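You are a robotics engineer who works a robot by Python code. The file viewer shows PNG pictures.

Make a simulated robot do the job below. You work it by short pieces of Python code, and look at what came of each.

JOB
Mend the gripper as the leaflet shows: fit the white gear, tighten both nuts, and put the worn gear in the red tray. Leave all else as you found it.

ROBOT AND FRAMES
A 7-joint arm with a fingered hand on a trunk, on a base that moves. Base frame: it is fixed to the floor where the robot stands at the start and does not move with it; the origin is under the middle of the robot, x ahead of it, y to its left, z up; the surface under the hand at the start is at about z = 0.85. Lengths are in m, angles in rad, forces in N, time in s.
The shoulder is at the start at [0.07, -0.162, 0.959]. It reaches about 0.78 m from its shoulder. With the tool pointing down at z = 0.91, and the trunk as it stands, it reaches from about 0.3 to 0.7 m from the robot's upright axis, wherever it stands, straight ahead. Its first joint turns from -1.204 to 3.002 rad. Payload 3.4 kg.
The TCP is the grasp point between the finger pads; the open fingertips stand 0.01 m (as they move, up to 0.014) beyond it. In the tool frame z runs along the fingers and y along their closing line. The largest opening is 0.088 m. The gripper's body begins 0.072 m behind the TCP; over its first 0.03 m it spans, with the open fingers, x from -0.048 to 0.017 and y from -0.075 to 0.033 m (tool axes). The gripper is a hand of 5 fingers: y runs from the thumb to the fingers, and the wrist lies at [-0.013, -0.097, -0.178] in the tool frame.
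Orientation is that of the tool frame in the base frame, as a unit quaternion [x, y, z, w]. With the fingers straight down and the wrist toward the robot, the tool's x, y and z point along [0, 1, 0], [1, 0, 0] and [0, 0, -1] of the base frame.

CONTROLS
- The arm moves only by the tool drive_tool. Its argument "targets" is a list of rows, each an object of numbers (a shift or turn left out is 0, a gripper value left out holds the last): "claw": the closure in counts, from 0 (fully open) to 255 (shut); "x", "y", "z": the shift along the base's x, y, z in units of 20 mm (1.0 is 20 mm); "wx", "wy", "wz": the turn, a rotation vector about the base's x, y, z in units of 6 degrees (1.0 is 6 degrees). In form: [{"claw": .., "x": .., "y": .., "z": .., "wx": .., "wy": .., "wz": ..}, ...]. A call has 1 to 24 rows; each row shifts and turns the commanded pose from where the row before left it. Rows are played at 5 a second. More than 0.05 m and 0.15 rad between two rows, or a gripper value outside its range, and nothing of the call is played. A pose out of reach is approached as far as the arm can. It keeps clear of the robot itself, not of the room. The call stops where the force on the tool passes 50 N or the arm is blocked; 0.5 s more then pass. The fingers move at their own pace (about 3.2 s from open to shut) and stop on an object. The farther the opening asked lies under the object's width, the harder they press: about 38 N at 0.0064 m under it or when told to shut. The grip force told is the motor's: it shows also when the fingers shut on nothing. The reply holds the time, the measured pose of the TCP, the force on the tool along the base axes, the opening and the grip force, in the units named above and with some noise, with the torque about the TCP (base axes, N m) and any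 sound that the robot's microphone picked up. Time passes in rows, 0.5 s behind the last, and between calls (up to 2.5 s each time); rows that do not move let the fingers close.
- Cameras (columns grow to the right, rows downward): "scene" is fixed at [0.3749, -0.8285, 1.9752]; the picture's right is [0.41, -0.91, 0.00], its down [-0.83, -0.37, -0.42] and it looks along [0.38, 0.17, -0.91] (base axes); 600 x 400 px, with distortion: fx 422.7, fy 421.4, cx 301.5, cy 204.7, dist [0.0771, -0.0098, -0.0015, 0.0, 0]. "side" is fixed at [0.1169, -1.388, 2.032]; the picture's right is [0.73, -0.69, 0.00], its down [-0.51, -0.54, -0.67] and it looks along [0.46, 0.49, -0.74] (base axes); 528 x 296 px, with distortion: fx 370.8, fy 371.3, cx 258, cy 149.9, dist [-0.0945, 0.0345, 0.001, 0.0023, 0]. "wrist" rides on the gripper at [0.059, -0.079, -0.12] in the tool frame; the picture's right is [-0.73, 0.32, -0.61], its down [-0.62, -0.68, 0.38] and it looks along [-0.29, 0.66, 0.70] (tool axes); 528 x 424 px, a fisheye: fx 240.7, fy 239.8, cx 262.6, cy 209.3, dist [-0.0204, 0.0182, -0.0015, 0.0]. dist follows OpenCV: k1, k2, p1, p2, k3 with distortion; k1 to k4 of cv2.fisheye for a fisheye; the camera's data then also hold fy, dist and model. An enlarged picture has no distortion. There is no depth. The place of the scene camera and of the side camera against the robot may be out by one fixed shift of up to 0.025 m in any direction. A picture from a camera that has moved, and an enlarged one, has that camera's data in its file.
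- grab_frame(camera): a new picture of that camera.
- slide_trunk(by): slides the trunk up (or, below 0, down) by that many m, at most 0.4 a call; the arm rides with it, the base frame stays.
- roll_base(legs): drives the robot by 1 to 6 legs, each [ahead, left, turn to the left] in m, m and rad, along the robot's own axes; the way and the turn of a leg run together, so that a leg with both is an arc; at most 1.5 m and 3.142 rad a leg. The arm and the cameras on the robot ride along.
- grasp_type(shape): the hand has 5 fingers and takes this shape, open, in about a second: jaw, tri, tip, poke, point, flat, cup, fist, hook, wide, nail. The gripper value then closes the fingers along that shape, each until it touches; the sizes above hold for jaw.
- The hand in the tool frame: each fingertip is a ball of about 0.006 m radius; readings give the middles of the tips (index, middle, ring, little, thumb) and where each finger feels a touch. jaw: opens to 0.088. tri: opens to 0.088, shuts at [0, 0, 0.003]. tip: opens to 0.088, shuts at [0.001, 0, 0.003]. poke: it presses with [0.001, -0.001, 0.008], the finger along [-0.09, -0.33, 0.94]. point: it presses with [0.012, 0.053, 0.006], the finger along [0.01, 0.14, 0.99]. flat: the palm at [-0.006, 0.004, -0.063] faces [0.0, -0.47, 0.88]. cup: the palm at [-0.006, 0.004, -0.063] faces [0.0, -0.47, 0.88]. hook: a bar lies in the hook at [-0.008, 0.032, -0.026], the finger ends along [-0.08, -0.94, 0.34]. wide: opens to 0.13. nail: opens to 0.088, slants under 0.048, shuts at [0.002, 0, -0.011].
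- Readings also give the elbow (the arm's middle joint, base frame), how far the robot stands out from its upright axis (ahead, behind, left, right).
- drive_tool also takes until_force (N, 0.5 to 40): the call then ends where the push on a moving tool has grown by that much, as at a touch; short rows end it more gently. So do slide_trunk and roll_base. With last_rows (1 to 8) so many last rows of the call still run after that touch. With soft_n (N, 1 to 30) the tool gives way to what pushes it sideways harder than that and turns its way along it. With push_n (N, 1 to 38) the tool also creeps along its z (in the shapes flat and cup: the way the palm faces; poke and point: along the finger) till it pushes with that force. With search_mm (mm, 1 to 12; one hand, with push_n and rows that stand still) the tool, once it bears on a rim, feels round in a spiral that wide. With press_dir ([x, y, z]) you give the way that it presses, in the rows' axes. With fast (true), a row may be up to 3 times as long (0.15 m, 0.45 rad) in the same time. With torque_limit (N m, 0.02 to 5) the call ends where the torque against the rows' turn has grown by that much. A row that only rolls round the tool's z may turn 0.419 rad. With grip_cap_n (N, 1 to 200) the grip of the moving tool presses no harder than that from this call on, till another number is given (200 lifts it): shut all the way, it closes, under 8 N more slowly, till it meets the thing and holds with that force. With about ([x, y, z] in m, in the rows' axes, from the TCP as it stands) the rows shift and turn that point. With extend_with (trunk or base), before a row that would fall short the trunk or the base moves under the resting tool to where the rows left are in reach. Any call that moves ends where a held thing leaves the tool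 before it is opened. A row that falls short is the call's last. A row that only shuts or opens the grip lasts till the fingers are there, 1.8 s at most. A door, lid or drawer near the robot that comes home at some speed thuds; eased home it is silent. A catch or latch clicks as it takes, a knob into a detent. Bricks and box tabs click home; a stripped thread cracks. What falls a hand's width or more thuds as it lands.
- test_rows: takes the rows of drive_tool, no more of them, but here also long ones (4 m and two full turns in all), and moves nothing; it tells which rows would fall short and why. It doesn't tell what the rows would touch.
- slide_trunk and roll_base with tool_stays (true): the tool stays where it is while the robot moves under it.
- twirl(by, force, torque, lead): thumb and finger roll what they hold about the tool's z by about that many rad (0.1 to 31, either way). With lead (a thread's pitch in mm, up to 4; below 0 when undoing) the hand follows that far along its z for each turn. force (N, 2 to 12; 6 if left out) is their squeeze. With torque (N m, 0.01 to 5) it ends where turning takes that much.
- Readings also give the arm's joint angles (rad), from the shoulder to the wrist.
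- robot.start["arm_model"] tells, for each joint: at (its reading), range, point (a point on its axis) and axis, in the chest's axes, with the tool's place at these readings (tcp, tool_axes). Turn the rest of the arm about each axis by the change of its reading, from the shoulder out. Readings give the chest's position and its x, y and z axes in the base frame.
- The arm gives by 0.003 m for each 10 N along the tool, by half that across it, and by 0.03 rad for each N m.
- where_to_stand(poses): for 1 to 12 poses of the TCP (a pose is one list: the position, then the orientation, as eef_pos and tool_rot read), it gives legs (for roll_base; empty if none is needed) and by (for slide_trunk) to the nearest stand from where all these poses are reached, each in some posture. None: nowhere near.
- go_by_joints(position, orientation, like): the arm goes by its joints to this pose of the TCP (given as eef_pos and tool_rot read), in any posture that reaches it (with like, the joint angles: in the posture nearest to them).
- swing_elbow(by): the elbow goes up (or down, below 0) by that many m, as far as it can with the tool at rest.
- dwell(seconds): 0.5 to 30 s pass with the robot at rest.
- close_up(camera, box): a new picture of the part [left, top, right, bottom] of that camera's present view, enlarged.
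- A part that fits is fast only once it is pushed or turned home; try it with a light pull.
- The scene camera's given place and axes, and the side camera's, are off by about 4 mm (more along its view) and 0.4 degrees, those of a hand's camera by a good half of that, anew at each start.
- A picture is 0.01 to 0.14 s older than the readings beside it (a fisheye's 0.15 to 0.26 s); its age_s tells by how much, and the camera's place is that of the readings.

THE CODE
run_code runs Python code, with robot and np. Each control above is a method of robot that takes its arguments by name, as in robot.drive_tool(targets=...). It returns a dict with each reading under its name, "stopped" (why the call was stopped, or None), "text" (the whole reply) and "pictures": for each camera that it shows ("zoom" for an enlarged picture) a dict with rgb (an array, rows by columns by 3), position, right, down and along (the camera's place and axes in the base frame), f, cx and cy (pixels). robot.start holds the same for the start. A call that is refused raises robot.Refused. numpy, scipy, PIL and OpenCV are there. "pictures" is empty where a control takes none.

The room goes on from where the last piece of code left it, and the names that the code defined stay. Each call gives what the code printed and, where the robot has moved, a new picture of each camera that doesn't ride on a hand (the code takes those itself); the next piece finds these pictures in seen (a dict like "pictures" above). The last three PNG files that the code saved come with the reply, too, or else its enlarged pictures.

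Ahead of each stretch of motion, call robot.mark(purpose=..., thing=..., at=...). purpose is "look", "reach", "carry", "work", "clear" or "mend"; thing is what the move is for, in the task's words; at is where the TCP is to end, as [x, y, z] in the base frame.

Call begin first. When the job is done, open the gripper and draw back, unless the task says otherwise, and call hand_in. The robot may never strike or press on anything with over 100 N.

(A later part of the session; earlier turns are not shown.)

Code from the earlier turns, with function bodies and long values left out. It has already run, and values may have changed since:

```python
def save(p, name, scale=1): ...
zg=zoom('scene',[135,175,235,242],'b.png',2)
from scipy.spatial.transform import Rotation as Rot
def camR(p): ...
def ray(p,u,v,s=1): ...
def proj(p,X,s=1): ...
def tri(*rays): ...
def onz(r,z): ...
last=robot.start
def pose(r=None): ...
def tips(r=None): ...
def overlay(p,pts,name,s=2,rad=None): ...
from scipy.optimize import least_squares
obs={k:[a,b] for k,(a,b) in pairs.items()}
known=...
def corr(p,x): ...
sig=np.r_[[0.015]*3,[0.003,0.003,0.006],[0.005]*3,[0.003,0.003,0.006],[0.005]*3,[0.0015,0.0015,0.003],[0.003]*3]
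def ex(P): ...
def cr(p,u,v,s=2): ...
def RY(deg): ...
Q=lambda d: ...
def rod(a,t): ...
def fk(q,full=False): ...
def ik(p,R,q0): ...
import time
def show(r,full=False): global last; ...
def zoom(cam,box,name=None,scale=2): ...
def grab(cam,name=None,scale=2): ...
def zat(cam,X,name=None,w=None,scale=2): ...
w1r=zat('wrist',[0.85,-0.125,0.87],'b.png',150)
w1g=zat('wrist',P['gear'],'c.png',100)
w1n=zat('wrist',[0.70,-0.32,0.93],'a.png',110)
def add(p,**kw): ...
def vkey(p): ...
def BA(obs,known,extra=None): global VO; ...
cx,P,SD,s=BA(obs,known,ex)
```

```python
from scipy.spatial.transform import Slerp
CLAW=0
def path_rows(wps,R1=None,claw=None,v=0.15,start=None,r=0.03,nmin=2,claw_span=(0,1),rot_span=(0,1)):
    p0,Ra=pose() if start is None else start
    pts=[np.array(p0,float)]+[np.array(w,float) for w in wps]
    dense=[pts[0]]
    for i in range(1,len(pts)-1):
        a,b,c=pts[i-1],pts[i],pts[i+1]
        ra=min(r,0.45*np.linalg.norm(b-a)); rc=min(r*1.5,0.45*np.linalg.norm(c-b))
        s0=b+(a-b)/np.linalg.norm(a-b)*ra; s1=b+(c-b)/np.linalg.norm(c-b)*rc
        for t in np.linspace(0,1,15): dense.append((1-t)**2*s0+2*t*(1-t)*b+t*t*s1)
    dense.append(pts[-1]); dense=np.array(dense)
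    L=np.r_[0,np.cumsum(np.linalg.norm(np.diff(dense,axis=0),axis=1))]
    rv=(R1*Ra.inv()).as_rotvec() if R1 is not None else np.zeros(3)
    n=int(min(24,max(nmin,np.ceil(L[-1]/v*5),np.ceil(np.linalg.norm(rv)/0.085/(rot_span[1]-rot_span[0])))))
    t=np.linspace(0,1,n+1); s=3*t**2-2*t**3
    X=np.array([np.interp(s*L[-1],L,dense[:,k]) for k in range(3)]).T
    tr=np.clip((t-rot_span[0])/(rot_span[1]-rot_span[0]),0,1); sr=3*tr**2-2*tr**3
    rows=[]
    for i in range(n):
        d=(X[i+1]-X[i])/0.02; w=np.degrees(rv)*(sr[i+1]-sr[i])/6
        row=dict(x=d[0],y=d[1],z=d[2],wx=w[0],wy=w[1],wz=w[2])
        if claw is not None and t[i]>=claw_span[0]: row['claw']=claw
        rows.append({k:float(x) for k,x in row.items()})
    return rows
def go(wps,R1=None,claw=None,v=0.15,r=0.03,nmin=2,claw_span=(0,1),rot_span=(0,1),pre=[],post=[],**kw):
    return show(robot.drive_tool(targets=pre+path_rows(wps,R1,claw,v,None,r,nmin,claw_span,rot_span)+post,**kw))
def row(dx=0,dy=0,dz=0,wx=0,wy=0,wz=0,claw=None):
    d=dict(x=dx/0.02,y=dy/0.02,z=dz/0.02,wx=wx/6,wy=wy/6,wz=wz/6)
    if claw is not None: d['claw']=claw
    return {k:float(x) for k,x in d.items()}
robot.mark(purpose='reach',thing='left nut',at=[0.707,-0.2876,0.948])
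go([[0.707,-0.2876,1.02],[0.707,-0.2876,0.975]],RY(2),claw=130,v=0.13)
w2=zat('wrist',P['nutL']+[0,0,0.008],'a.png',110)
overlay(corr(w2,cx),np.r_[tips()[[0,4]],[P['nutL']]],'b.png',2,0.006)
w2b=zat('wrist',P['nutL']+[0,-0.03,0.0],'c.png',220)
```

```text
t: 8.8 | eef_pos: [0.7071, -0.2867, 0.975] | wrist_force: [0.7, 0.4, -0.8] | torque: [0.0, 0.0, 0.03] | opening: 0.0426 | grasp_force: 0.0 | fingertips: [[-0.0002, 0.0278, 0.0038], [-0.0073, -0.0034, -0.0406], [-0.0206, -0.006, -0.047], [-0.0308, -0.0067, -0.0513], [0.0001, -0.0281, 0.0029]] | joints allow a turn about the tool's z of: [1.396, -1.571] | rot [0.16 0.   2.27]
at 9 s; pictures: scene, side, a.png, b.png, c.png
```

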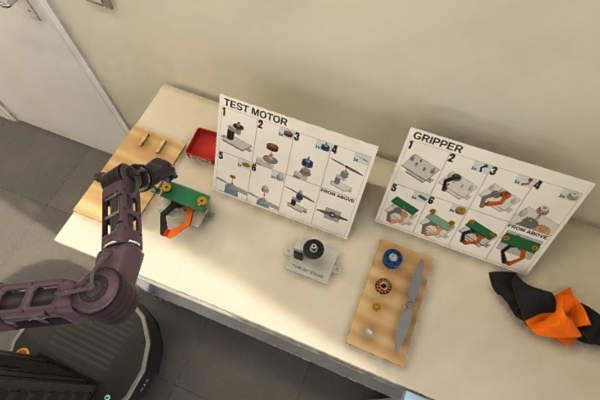

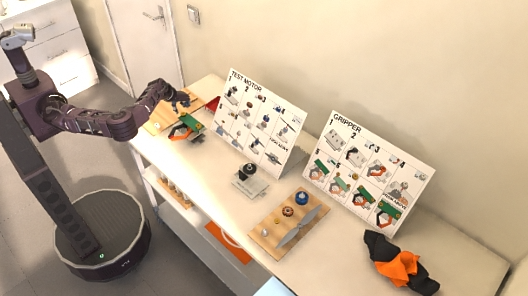

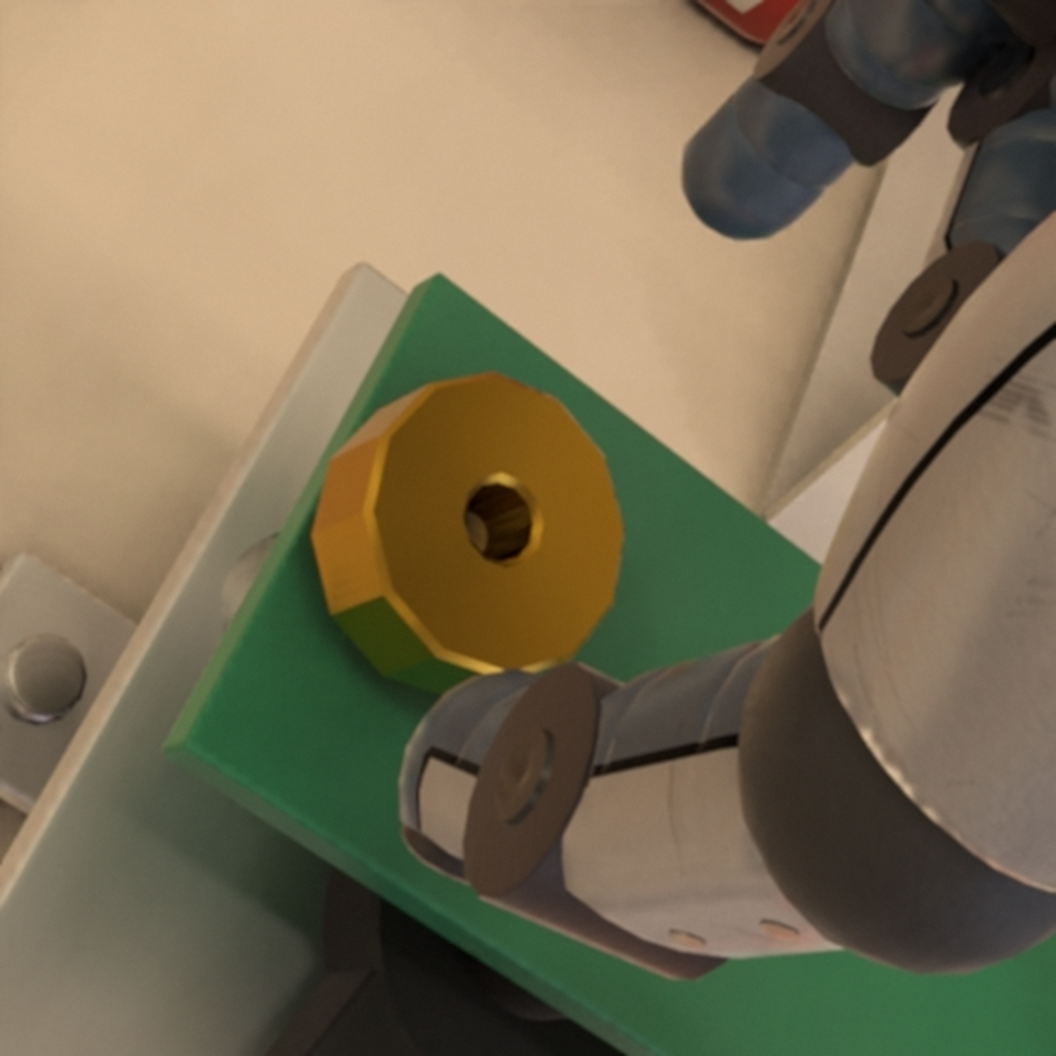

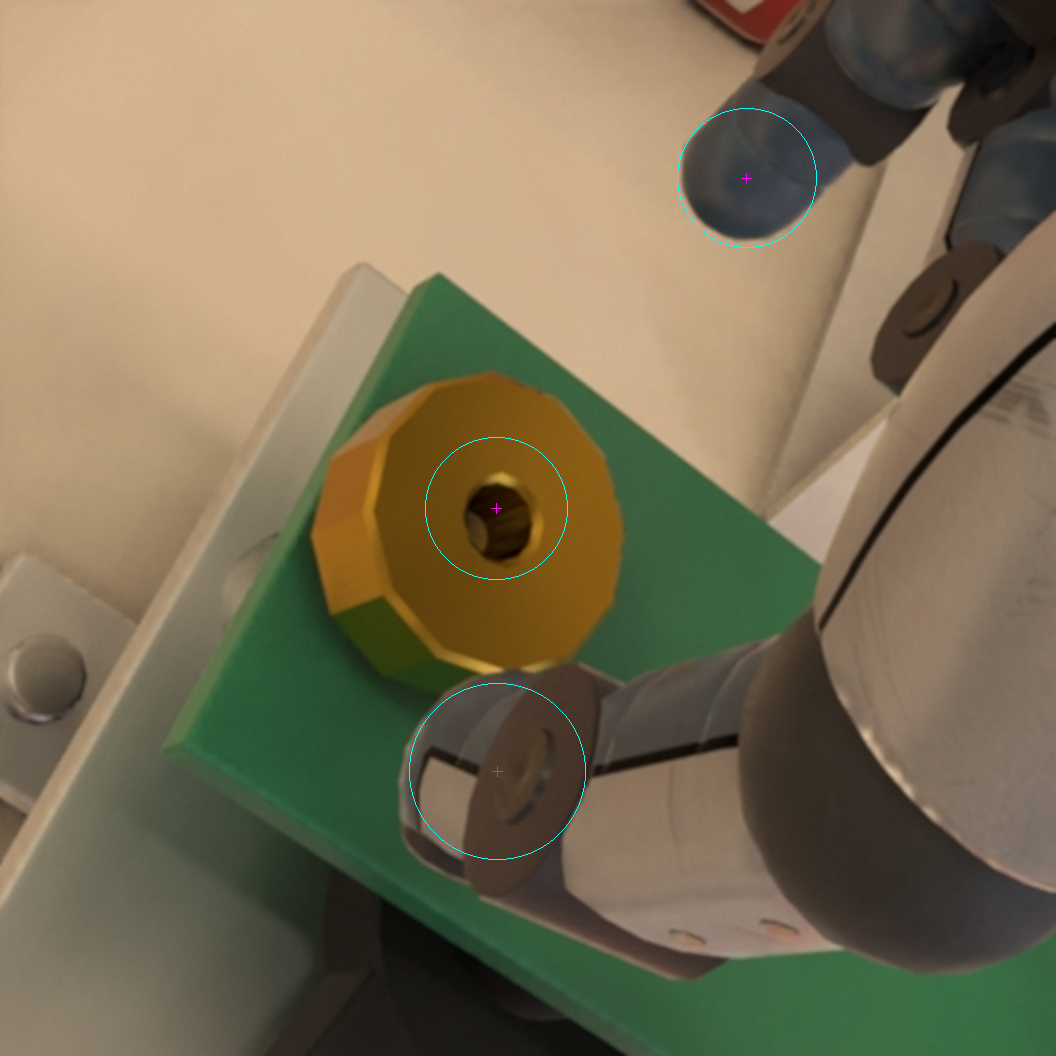

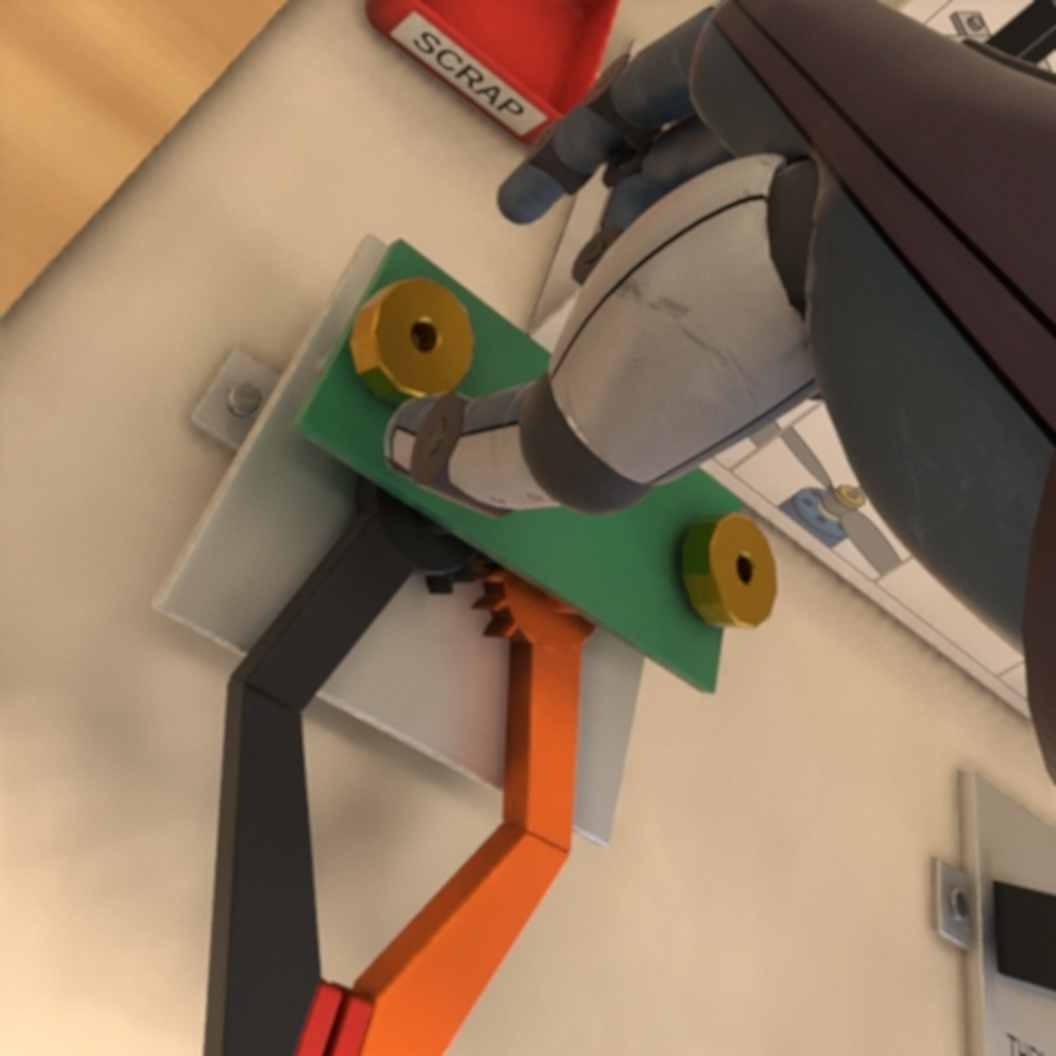

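```python
add(w2,nutL=(502,520,2),covFL=(184,744,2),covBL=(441,273,2))
add(w2b,nutR=(745,569),covFR=(714,691),plFL=(162,607),plFR=(609,843))
known.append((w2,746,176,tips()[0],3))
cx,P,SD,s=BA(obs,known,ex)
print(cx,s.cost,list(VO.values()))
for k in ['nutL','nutR','covFL','covBL','covBR','covFR','gear','plFL']: print(k,P[k],SD[k])
def cv_(p):
    q=corr(p,cx); o=VO.get(vkey(p)) if p['cam']=='wrist' else None
    if o is not None:
        q['position']=q['position']+o[:3]; q['right'],q['down'],q['along']=(Rot.from_rotvec(o[3:]).as_matrix()@camR(q)).T
    return q
def cr(p,u,v,s=2): return ray(cv_(p),u,v,s)
for u,v in [(495,372),(557,398),(605,458),(624,535),(370,513),(381,441),(428,388),(388,590),(437,650)]:
    d=onz(cr(w2,u,v),P['nutL'][2])-P['nutL']; print(np.linalg.norm(d),np.degrees(np.arctan2(d[1],d[0]))%30)
top=onz(cr(w2,370,513),P['nutL'][2]); print(tri((top,np.array([0,0,1.])),cr(w2,312,538)))
for u,v in [(780,251),(812,253),(838,271),(850,298),(843,327),(822,346),(793,352),(765,349),(742,331),(734,305),(738,280),(755,260)]:
    d=onz(cr(zg,u,v),P['nutR'][2])-P['nutR']; print('R',np.linalg.norm(d),np.degrees(np.arctan2(d[1],d[0]))%30)
```

```text
outlier bFR wrist (497, 799) [-0.3109  4.1225]
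outlier bBR side (744, 263) [2.8699 1.8298]
[ 0.0004 -0.0076  0.0034 -0.0017  0.0004  0.0032 -0.0026  0.0025 -0.0016  0.0018 -0.0001 -0.0057  0.0006 -0.0027  0.0011 -0.001  -0.0002 -0.003
 -0.0026 -0.0001  0.0005] 39.534766632297824 [array([-0.0001,  0.0001,  0.0001,  0.0003,  0.0002,  0.0003]), array([ 0.0002,  0.0002,  0.    , -0.    , -0.0001,  0.0001]), array([-0.0002, -0.0003, -0.0002, -0.0004,  0.0001, -0.0007])]
nutL [ 0.7067 -0.2884  0.95  ] [0.0007 0.0006 0.0009]
nutR [ 0.7108 -0.3942  0.95  ] [0.0008 0.0009 0.001 ]
covFL [ 0.6816 -0.2786  0.9357] [0.0007 0.0006 0.001 ]
covBL [ 0.7309 -0.2768  0.9361] [0.0008 0.0006 0.001 ]
covBR [ 0.7359 -0.4044  0.9358] [0.0009 0.0009 0.001 ]
covFR [ 0.6868 -0.4064  0.9358] [0.0008 0.0009 0.001 ]
gear [ 0.6137 -0.1895  0.8794] [0.0007 0.0005 0.0011]
plFL [ 0.6469 -0.2806  0.9106] [0.0007 0.0006 0.001 ]
0.012816929041624485 2.299613850405784
0.012780590742520572 2.4869136025364424
0.012680549796074454 0.9459700193140783
0.012641633477782724 29.369785507158802
0.012533551893460362 3.12274449218431
0.01278994807831686 5.2394216806649325
0.012697147290663622 4.528526092412562
0.012678105723737475 1.8623009690521997
0.012730792048506667 0.6947677170244617
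(array([ 0.6999, -0.2778,  0.9401]), [4.3406140161994794e-05, 4.340614016198261e-05])
R 0.01299471885214109 9.484381523275069
R 0.01265820784388311 6.160829131134331
R 0.0127142831410011 0.26821627233794487
R 0.013660677630203363 27.05900134038125
R 0.014343008755720185 26.83096895646952
R 0.014136430012543945 0.8410057732460814
R 0.013003733908048726 3.1760372572842073
R 0.01286901614900684 4.345105167538719
R 0.012592938707777187 1.4261939696564525
R 0.012557764425245416 29.25453431311678
R 0.01330127956369527 1.2449115526994916
R 0.013569253932144879 5.157148836798626
at 9 s; pictures: none, as the robot has not moved
```

```python
go([[0.7067,-0.2884,0.9485]],RY(2),claw=155,v=0.04)
wn0=zat('wrist',P['nutL'],'a.png',110)
sn0=zat('side',P['nutL'],None)
robot.mark(purpose='work',thing='left nut',at=[0.7067,-0.2884,0.955])
show(robot.twirl(by=-6.3,lead=-1.0))
wn1=zat('wrist',P['nutL'],'b.png',110)
sn1=zat('side',P['nutL'],'c.png')
```

```text
t: 10.0 | eef_pos: [0.7053, -0.2868, 0.9493] | wrist_force: [0.4, 0.1, -0.1] | torque: [0.01, 0.02, -0.04] | opening: 0.0342 | grasp_force: 0.0 | fingertips: [[0.0007, 0.0231, 0.0028], [-0.0079, -0.003, -0.039], [-0.0207, -0.0064, -0.0459], [-0.0305, -0.0063, -0.0522], [0.0004, -0.0247, 0.0028]] | joints allow a turn about the tool's z of: [1.571, -1.571] | rot [-0.24 -0.24  1.78]
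t: 47.0 | eef_pos: [0.7054, -0.287, 0.9509] | wrist_force: [-0.2, 0.9, 0.6] | mean force: [-0.41, 0.41, 0.22] | torque: [0.03, 0.02, 0.0] | opening: 0.0308 | grasp_force: 0.1 | fingertips: [[0.0007, 0.021, 0.003], [-0.0064, -0.0033, -0.041], [-0.0208, -0.0064, -0.0486], [-0.0291, -0.0073, -0.053], [-0.0004, -0.0229, 0.0022]] | fingers rolled: -6.301 | strokes: 4 | rot [ 0.17  0.17 62.12]
at 47 s; pictures: scene, side, a.png, b.png, c.png
```

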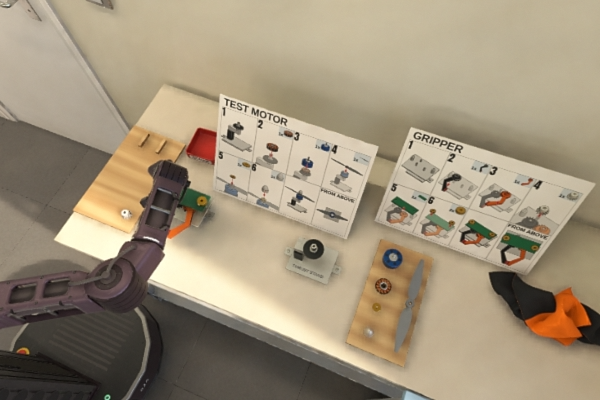

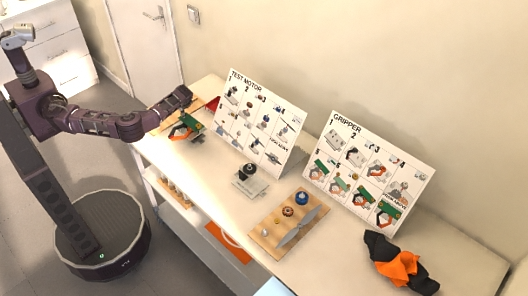

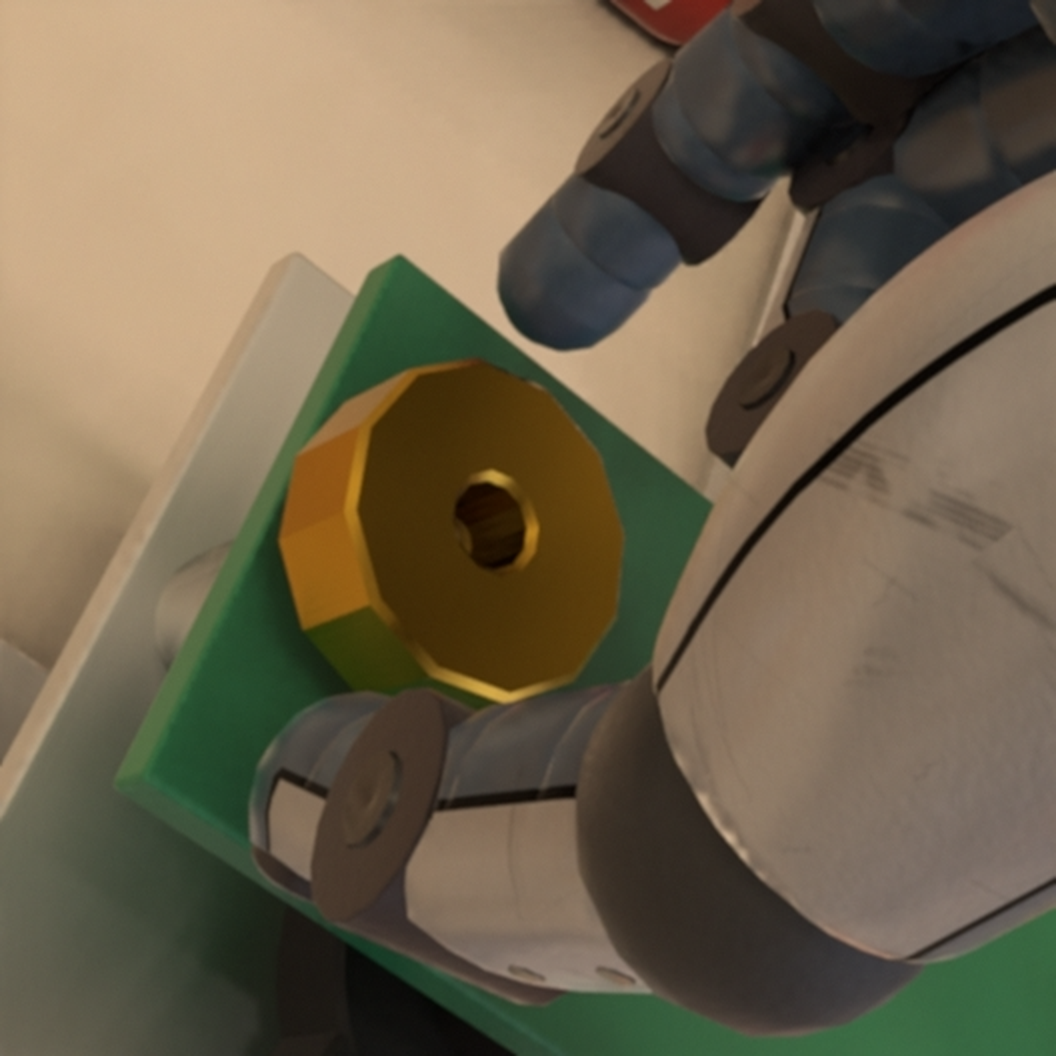

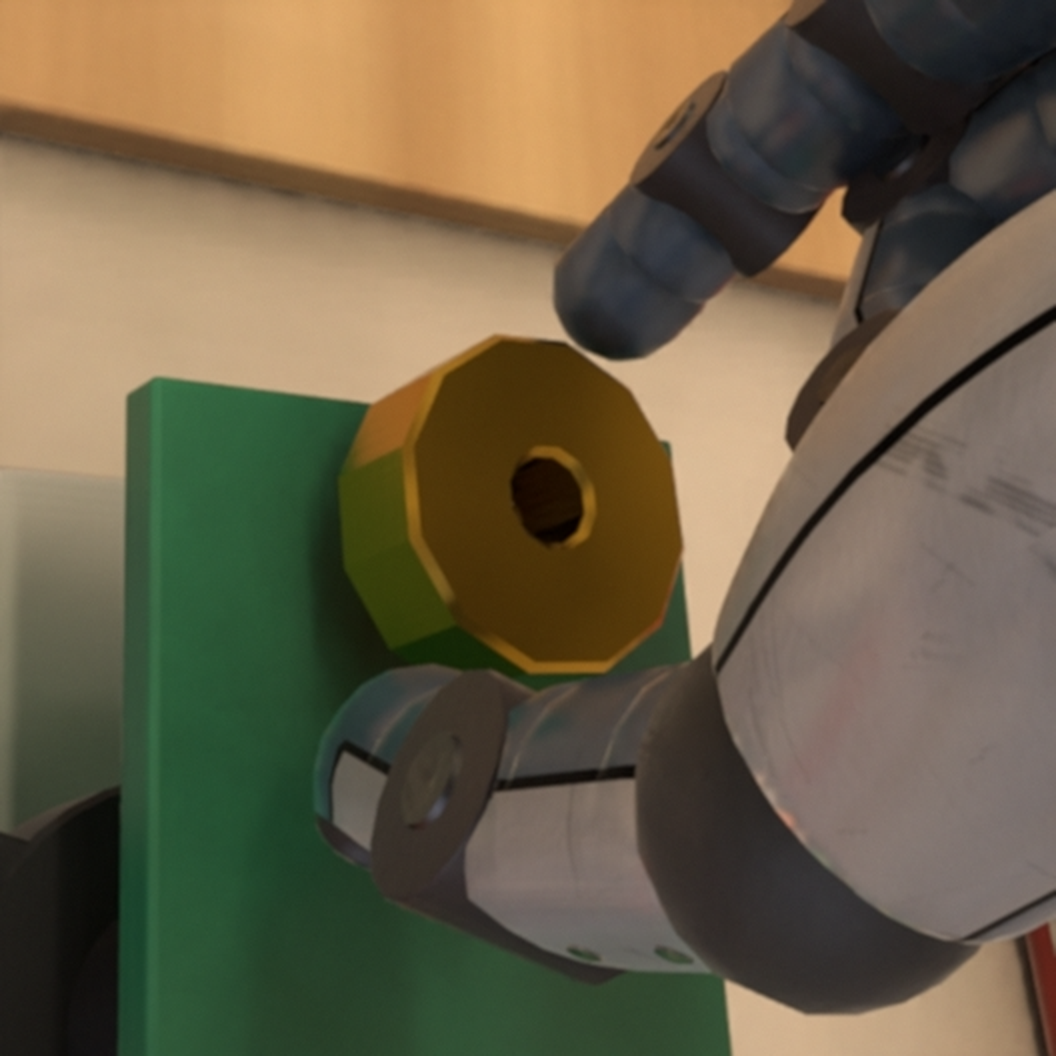

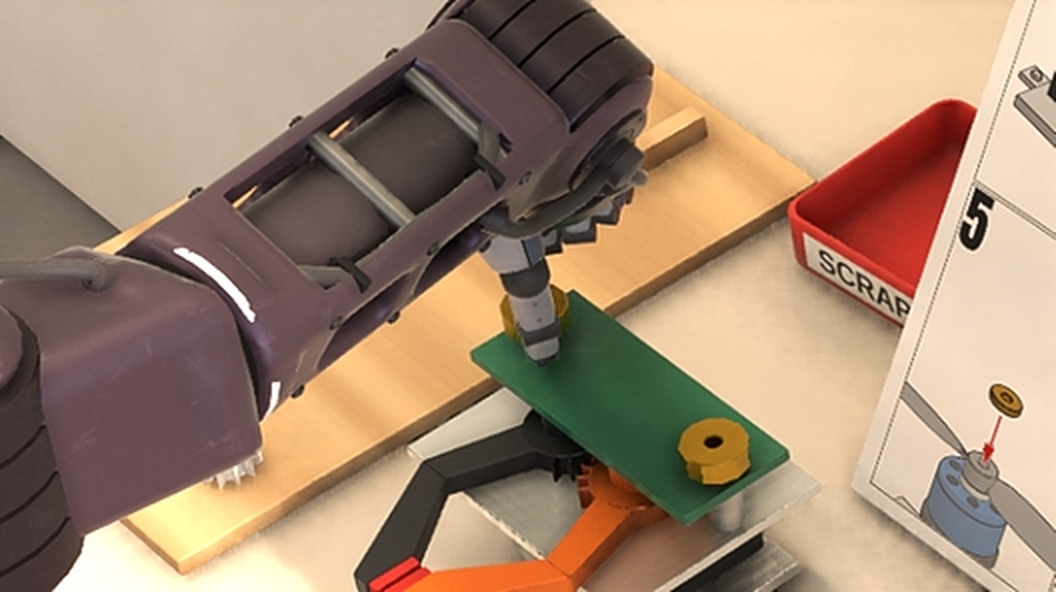

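```python
add(wn0,nutL=(495,521,2),covFL=(142,779,2),covBL=(401,254,2))
add(wn1,covFL=(157,377,2),covBL=(668,442,2))
cx,P,SD,s=BA(obs,known,ex)
print(cx,s.cost,list(VO.values()))
for k in ['nutL','nutR','covFL','covBL','covBR','covFR','gear','plFL']: print(k,P[k],SD[k])
UP=np.array([0,0,1.])
print(tri((P['nutL'],UP),cr(wn1,553,497)))
print(last['text'])
```

```text
outlier bFR wrist (497, 799) [-0.4399  4.2441]
outlier bBR side (744, 263) [2.8079 1.8052]
[-0.0002 -0.0083  0.0028 -0.0017  0.0002  0.0032 -0.0024  0.0023 -0.0007  0.0018  0.0001 -0.0059  0.0009 -0.0026  0.002  -0.0008 -0.0004 -0.0025
 -0.003  -0.0014  0.0016] 54.49683408519989 [array([-0.0002,  0.0003,  0.0001,  0.0006,  0.0005,  0.0004]), array([-0.0006,  0.    , -0.    ,  0.    ,  0.0003,  0.0001]), array([ 0.0013, -0.0005,  0.0015, -0.0005, -0.0011,  0.    ]), array([ 0.0001,  0.0004, -0.0004,  0.0003,  0.0003,  0.0002]), array([-0.0002, -0.0002, -0.0004, -0.0002,  0.0002, -0.0008])]
nutL [ 0.707  -0.2881  0.949 ] [0.0005 0.0004 0.0006]
nutR [ 0.7109 -0.3941  0.949 ] [0.0006 0.0006 0.0007]
covFL [ 0.6819 -0.2784  0.9348] [0.0005 0.0003 0.0006]
covBL [ 0.731  -0.2766  0.935 ] [0.0005 0.0003 0.0006]
covBR [ 0.7361 -0.4042  0.9348] [0.0006 0.0006 0.0007]
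covFR [ 0.6869 -0.4062  0.9347] [0.0006 0.0006 0.0007]
gear [ 0.6139 -0.1892  0.8786] [0.0005 0.0005 0.0008]
plFL [ 0.647  -0.2803  0.9096] [0.0005 0.0004 0.0007]
(array([ 0.707 , -0.2882,  0.95  ]), [0.00010911950959612473, 0.00010911950959596971])
t: 47.0
eef_pos: [0.7054, -0.287, 0.9509]
tool_rot: [0.241, 0.971, 0.0, -0.002]
wrist_force: [-0.2, 0.9, 0.6]
mean force: [-0.41, 0.41, 0.22]
torque: [0.03, 0.02, 0.0]
opening: 0.0308
grasp_force: 0.1
shape: tip
fingertips: [[0.0007, 0.021, 0.003], [-0.0064, -0.0033, -0.041], [-0.0208, -0.0064, -0.0486], [-0.0291, -0.0073, -0.053], [-0.0004, -0.0229, 0.0022]]
joint angles: [1.747, 1.124, -1.862, 1.45, 2.18, -1.025, -0.951]
elbow: [0.4131, -0.4285, 1.1577]
trunk travel left (down, up): [-0.625, 0.315]
robot x, y, heading: [0.193, -0.0003, -0.001]
stands out: [0.573, 0.261, 0.261, 0.495]
chest position: [0.1902, -0.0024, 1.1389]
chest axes: [[1.0, -0.0001, -0.0007], [0.0001, 1.0, 0.0023], [0.0007, -0.0023, 1.0]]
fingers rolled: -6.301
strokes: 4
at 47 s; pictures: none, as the robot has not moved
```

```python
show(robot.twirl(by=-31,lead=-1.0))
wn2=zat('wrist',pose()[0],'b.png',110)
sn2=zat('side',P['nutL'],'c.png')
```

```text
t: 111.6 | eef_pos: [0.7082, -0.2857, 0.9537] | wrist_force: [-0.2, 0.6, -0.7] | mean force: [-0.44, 0.15, -0.69] | torque: [0.01, 0.01, 0.01] | opening: 0.0314 | grasp_force: 0.1 | fingertips: [[0.0008, 0.0221, 0.0039], [-0.0066, -0.0029, -0.0398], [-0.0203, -0.0057, -0.0484], [-0.0314, -0.0063, -0.0543], [-0.0006, -0.0228, 0.0022]] | fingers rolled: -9.599 | strokes: 7 | rot [ 1.3  -0.09 71.81]
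at 112 s; pictures: scene, side, b.png, c.png
```

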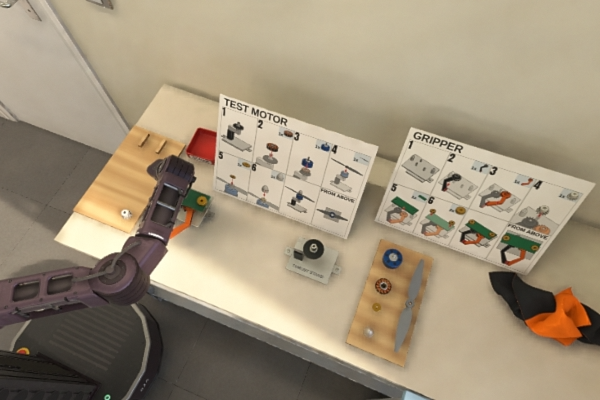

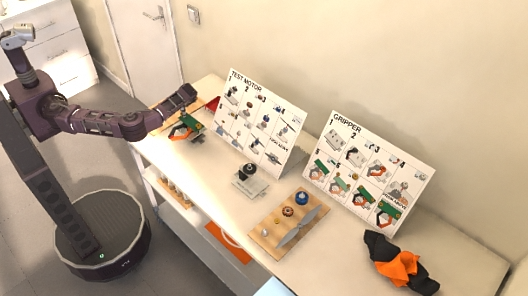

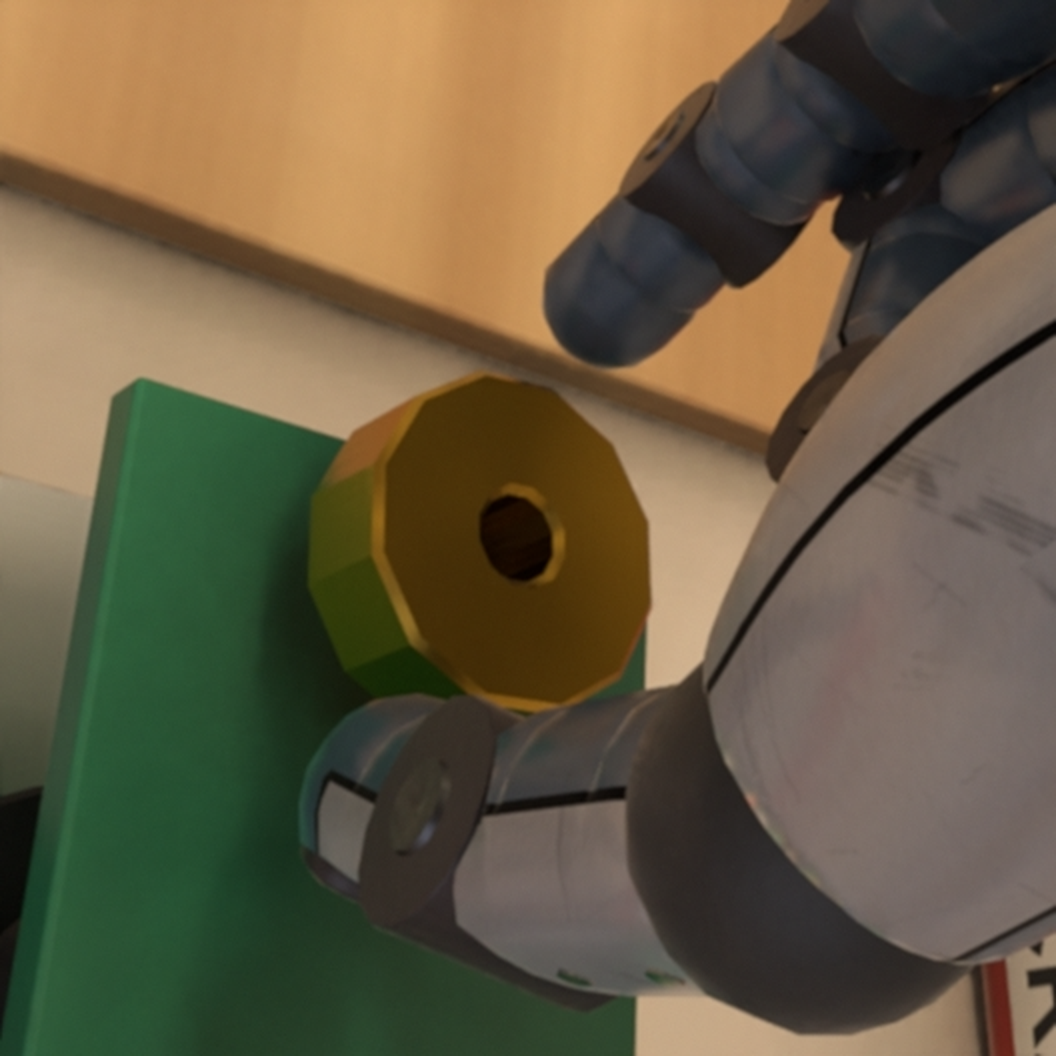

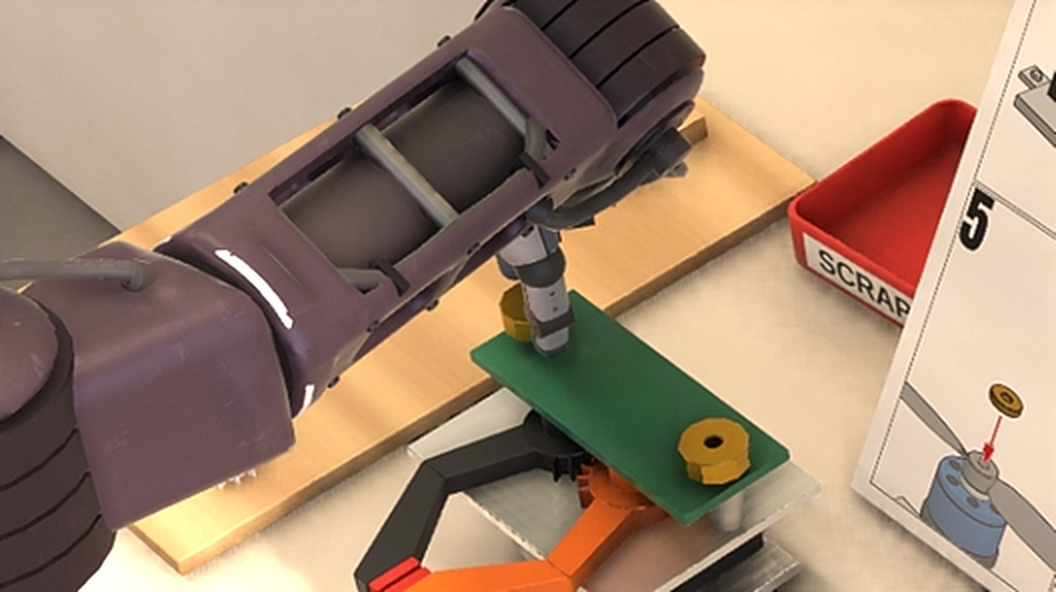

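```python
print(last['text'],last['stopped'],[k for k in last])
add(wn2,covFL=(141,378,2))
cx,P,SD,s=BA(obs,known,ex)
print(cx,s.cost); print(VO[vkey(wn2)],VO[vkey(wn1)])
print(P['nutL'],tri((P['nutL'],UP),cr(wn1,553,497)),tri((P['nutL'],UP),cr(wn2,522,535)))
```

```text
t: 111.6
eef_pos: [0.7082, -0.2857, 0.9537]
tool_rot: [0.158, 0.987, 0.008, -0.007]
wrist_force: [-0.2, 0.6, -0.7]
mean force: [-0.44, 0.15, -0.69]
torque: [0.01, 0.01, 0.01]
opening: 0.0314
grasp_force: 0.1
shape: tip
fingertips: [[0.0008, 0.0221, 0.0039], [-0.0066, -0.0029, -0.0398], [-0.0203, -0.0057, -0.0484], [-0.0314, -0.0063, -0.0543], [-0.0006, -0.0228, 0.0022]]
joint angles: [1.644, 1.08, -1.71, 1.339, 2.217, -1.187, -1.134]
elbow: [0.4311, -0.4254, 1.1469]
trunk travel left (down, up): [-0.625, 0.315]
robot x, y, heading: [0.193, -0.0003, -0.001]
stands out: [0.574, 0.261, 0.261, 0.486]
chest position: [0.1903, -0.0024, 1.1389]
chest axes: [[1.0, -0.0001, -0.0008], [0.0001, 1.0, 0.0022], [0.0008, -0.0022, 1.0]]
fingers rolled: -9.599
strokes: 7 None ['stopped', 'text', 't', 'eef_pos', 'tool_rot', 'wrist_force', 'mean force', 'torque', 'opening', 'grasp_force', 'shape', 'fingertips', 'joint angles', 'elbow', 'trunk travel left (down, up)', 'robot x, y, heading', 'stands out', 'chest position', 'chest axes', 'fingers rolled', 'strokes', 'pictures']
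outlier bFR wrist (497, 799) [-0.3998  4.1695]
outlier bBR side (744, 263) [2.8225 1.8269]
[-0.0003 -0.0082  0.0031 -0.0019  0.0002  0.0032 -0.0021  0.0026 -0.0011  0.0019  0.0001 -0.0061  0.0009 -0.0024  0.0016 -0.0009 -0.0004 -0.0024
 -0.0026 -0.0012  0.0016] 56.62690968132561
[-0.0006  0.     -0.0002 -0.0001  0.0005  0.0002] [-0.0003 -0.      0.      0.      0.0001  0.    ]
[ 0.7073 -0.288   0.949 ] (array([ 0.7073, -0.2881,  0.95  ]), [0.00010914486277666506, 0.00010914486277655973]) (array([ 0.7073, -0.2881,  0.9515]), [0.00013053351070057773, 0.00013053351070062023])
at 112 s; pictures: none, as the robot has not moved
```

```python
t0=time.time()
go([[0.7072,-0.2880,0.9490]],RY(2),post=[row()])
wn3=zat('wrist',pose()[0],'a.png',110)
show(robot.twirl(by=-31,lead=-1.0))
wn4=zat('wrist',pose()[0],'b.png',110)
sn4=zat('side',P['nutL'],'c.png')
print(time.time()-t0)
```

```text
t: 115.0 | eef_pos: [0.7055, -0.2895, 0.9497] | wrist_force: [0.5, -0.6, -0.7] | torque: [0.03, 0.01, -0.02] | opening: 0.0313 | grasp_force: 0.1 | fingertips: [[0.0008, 0.0221, 0.0039], [-0.0066, -0.0029, -0.0398], [-0.0211, -0.005, -0.0469], [-0.0302, -0.0069, -0.0512], [0.0004, -0.0219, 0.0017]] | joints allow a turn about the tool's z of: [1.571, -1.571] | rot [ 0.08 -0.08  2.27]
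t: 177.4 | eef_pos: [0.7073, -0.2874, 0.9569] | wrist_force: [-0.3, 0.7, -1.0] | torque: [0.02, -0.04, 0.02] | opening: 0.0212 | grasp_force: 8.9 | fingertips: [[0.0, 0.0146, 0.0034], [-0.0078, -0.0019, -0.0491], [-0.0212, -0.0051, -0.054], [-0.0305, -0.0067, -0.0577], [0.0004, -0.0182, 0.0016]] | touch: [[-0.0001, 0.0121, 0.0034], -, -, -, [0.001, -0.0135, 0.0021]] | fingers rolled: -10.647 | strokes: 7 | stopped: it has come off its thread and is still held | rot [ 1.13 -0.26 72.51]
90.36907505989075
at 177 s; pictures: scene, side, a.png, b.png, c.png
```

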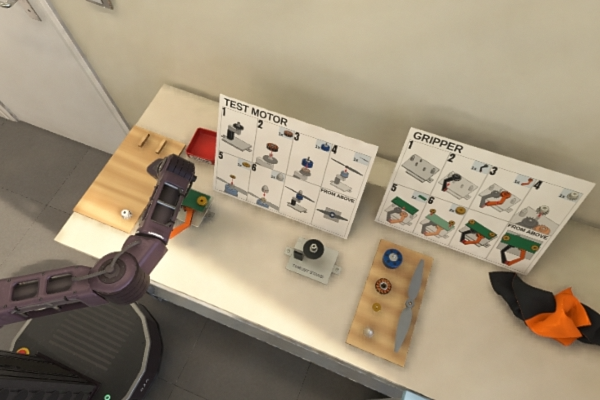

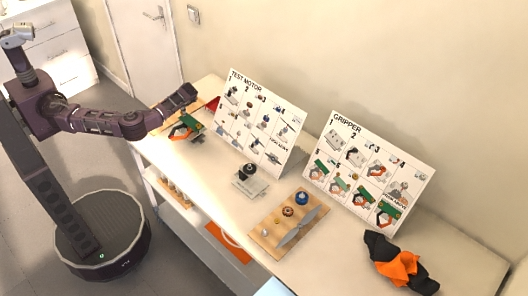

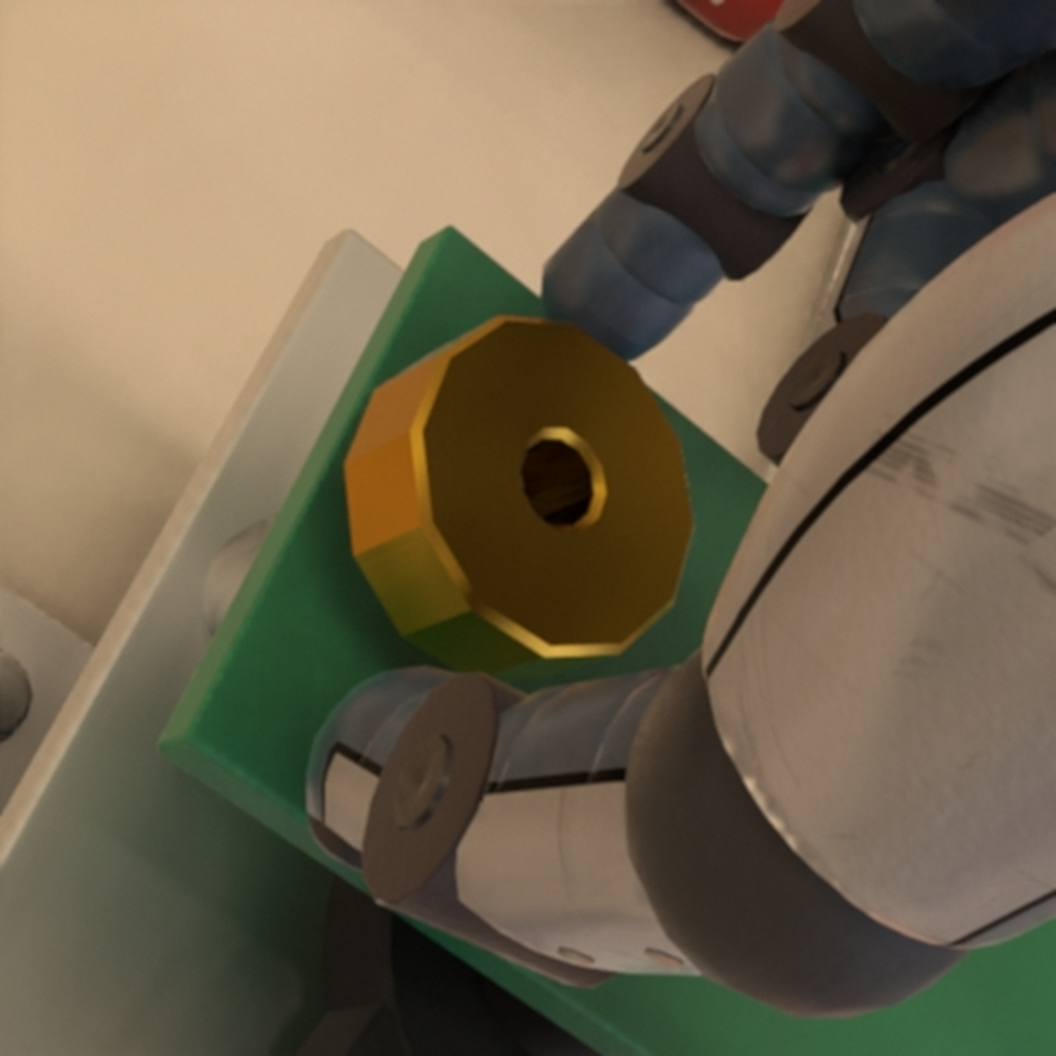

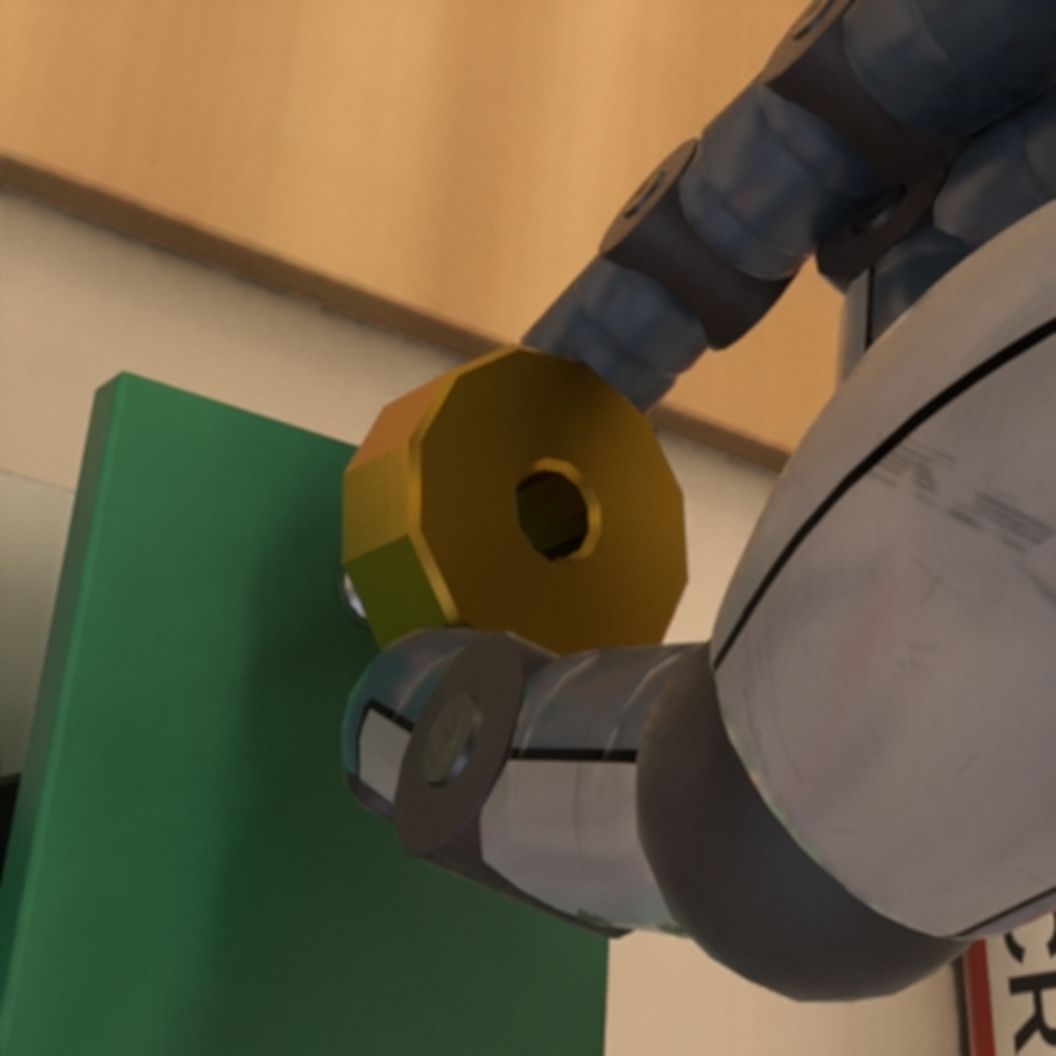

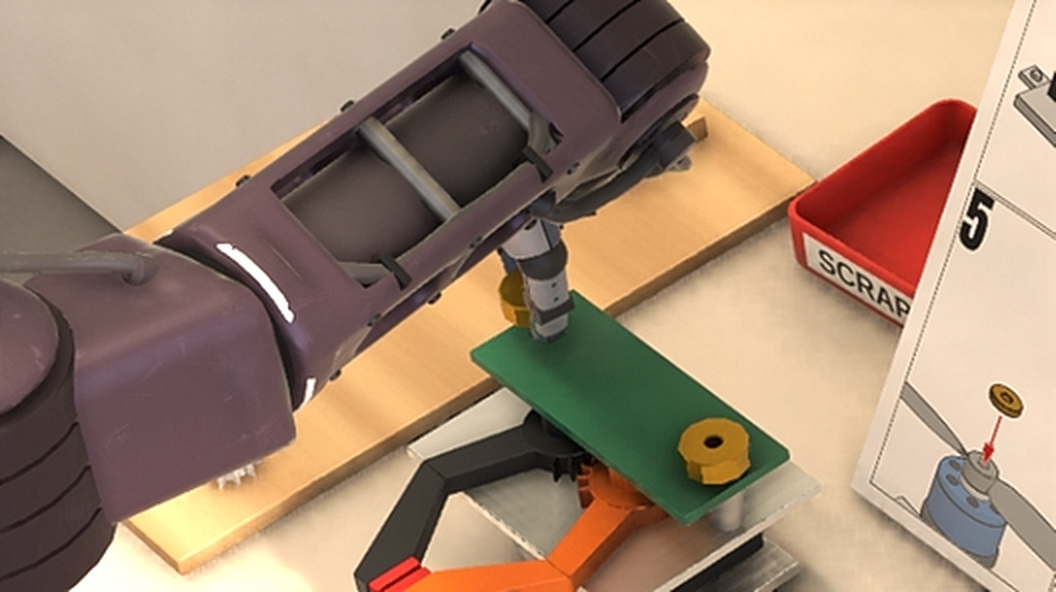

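```python
p,R=pose()
X,e=tri((p+R.apply([0.0004,-0.0007,0]),R.apply([0,0,1.])),cr(wn4,559,509)); print(X,e,R.inv().apply(X-p))
robot.mark(purpose='carry',thing='left nut',at=[0.72,-0.11,0.872])
go([[p[0],p[1],0.985],[0.72,-0.11,0.975],[0.72,-0.11,0.885]],RY(15),v=0.09,r=0.02,rot_span=(0.15,0.9),post=[row()])
wn5=zat('wrist',pose()[0],'b.png',110)
sn5=zat('side',pose()[0],'c.png')
zn5=zat('scene',P['nutL']+[0,0.04,0],'a.png')
```

```text
[ 0.7071 -0.2885  0.959 ] [0.0006876871686687656, 0.0006876871686686873] [-0.0001 -0.0011 -0.0021]
t: 181.0 | eef_pos: [0.7193, -0.1099, 0.8848] | wrist_force: [0.1, -0.7, -0.4] | torque: [0.05, -0.01, 0.02] | opening: 0.0255 | grasp_force: 38.3 | fingertips: [[-0.001, 0.0245, 0.0024], [-0.0078, -0.0019, -0.0491], [-0.0219, -0.0039, -0.0545], [-0.0308, -0.0061, -0.0586], [0.0008, -0.0067, -0.0004]] | touch: [[-0.0014, 0.0206, 0.0008], -, -, -, [-0.0002, -0.004, -0.0003]] | joints allow a turn about the tool's z of: [1.92, -0.524] | rot [ 0.    0.16 15.27]
at 181 s; pictures: scene, side, b.png, c.png, a.png
```

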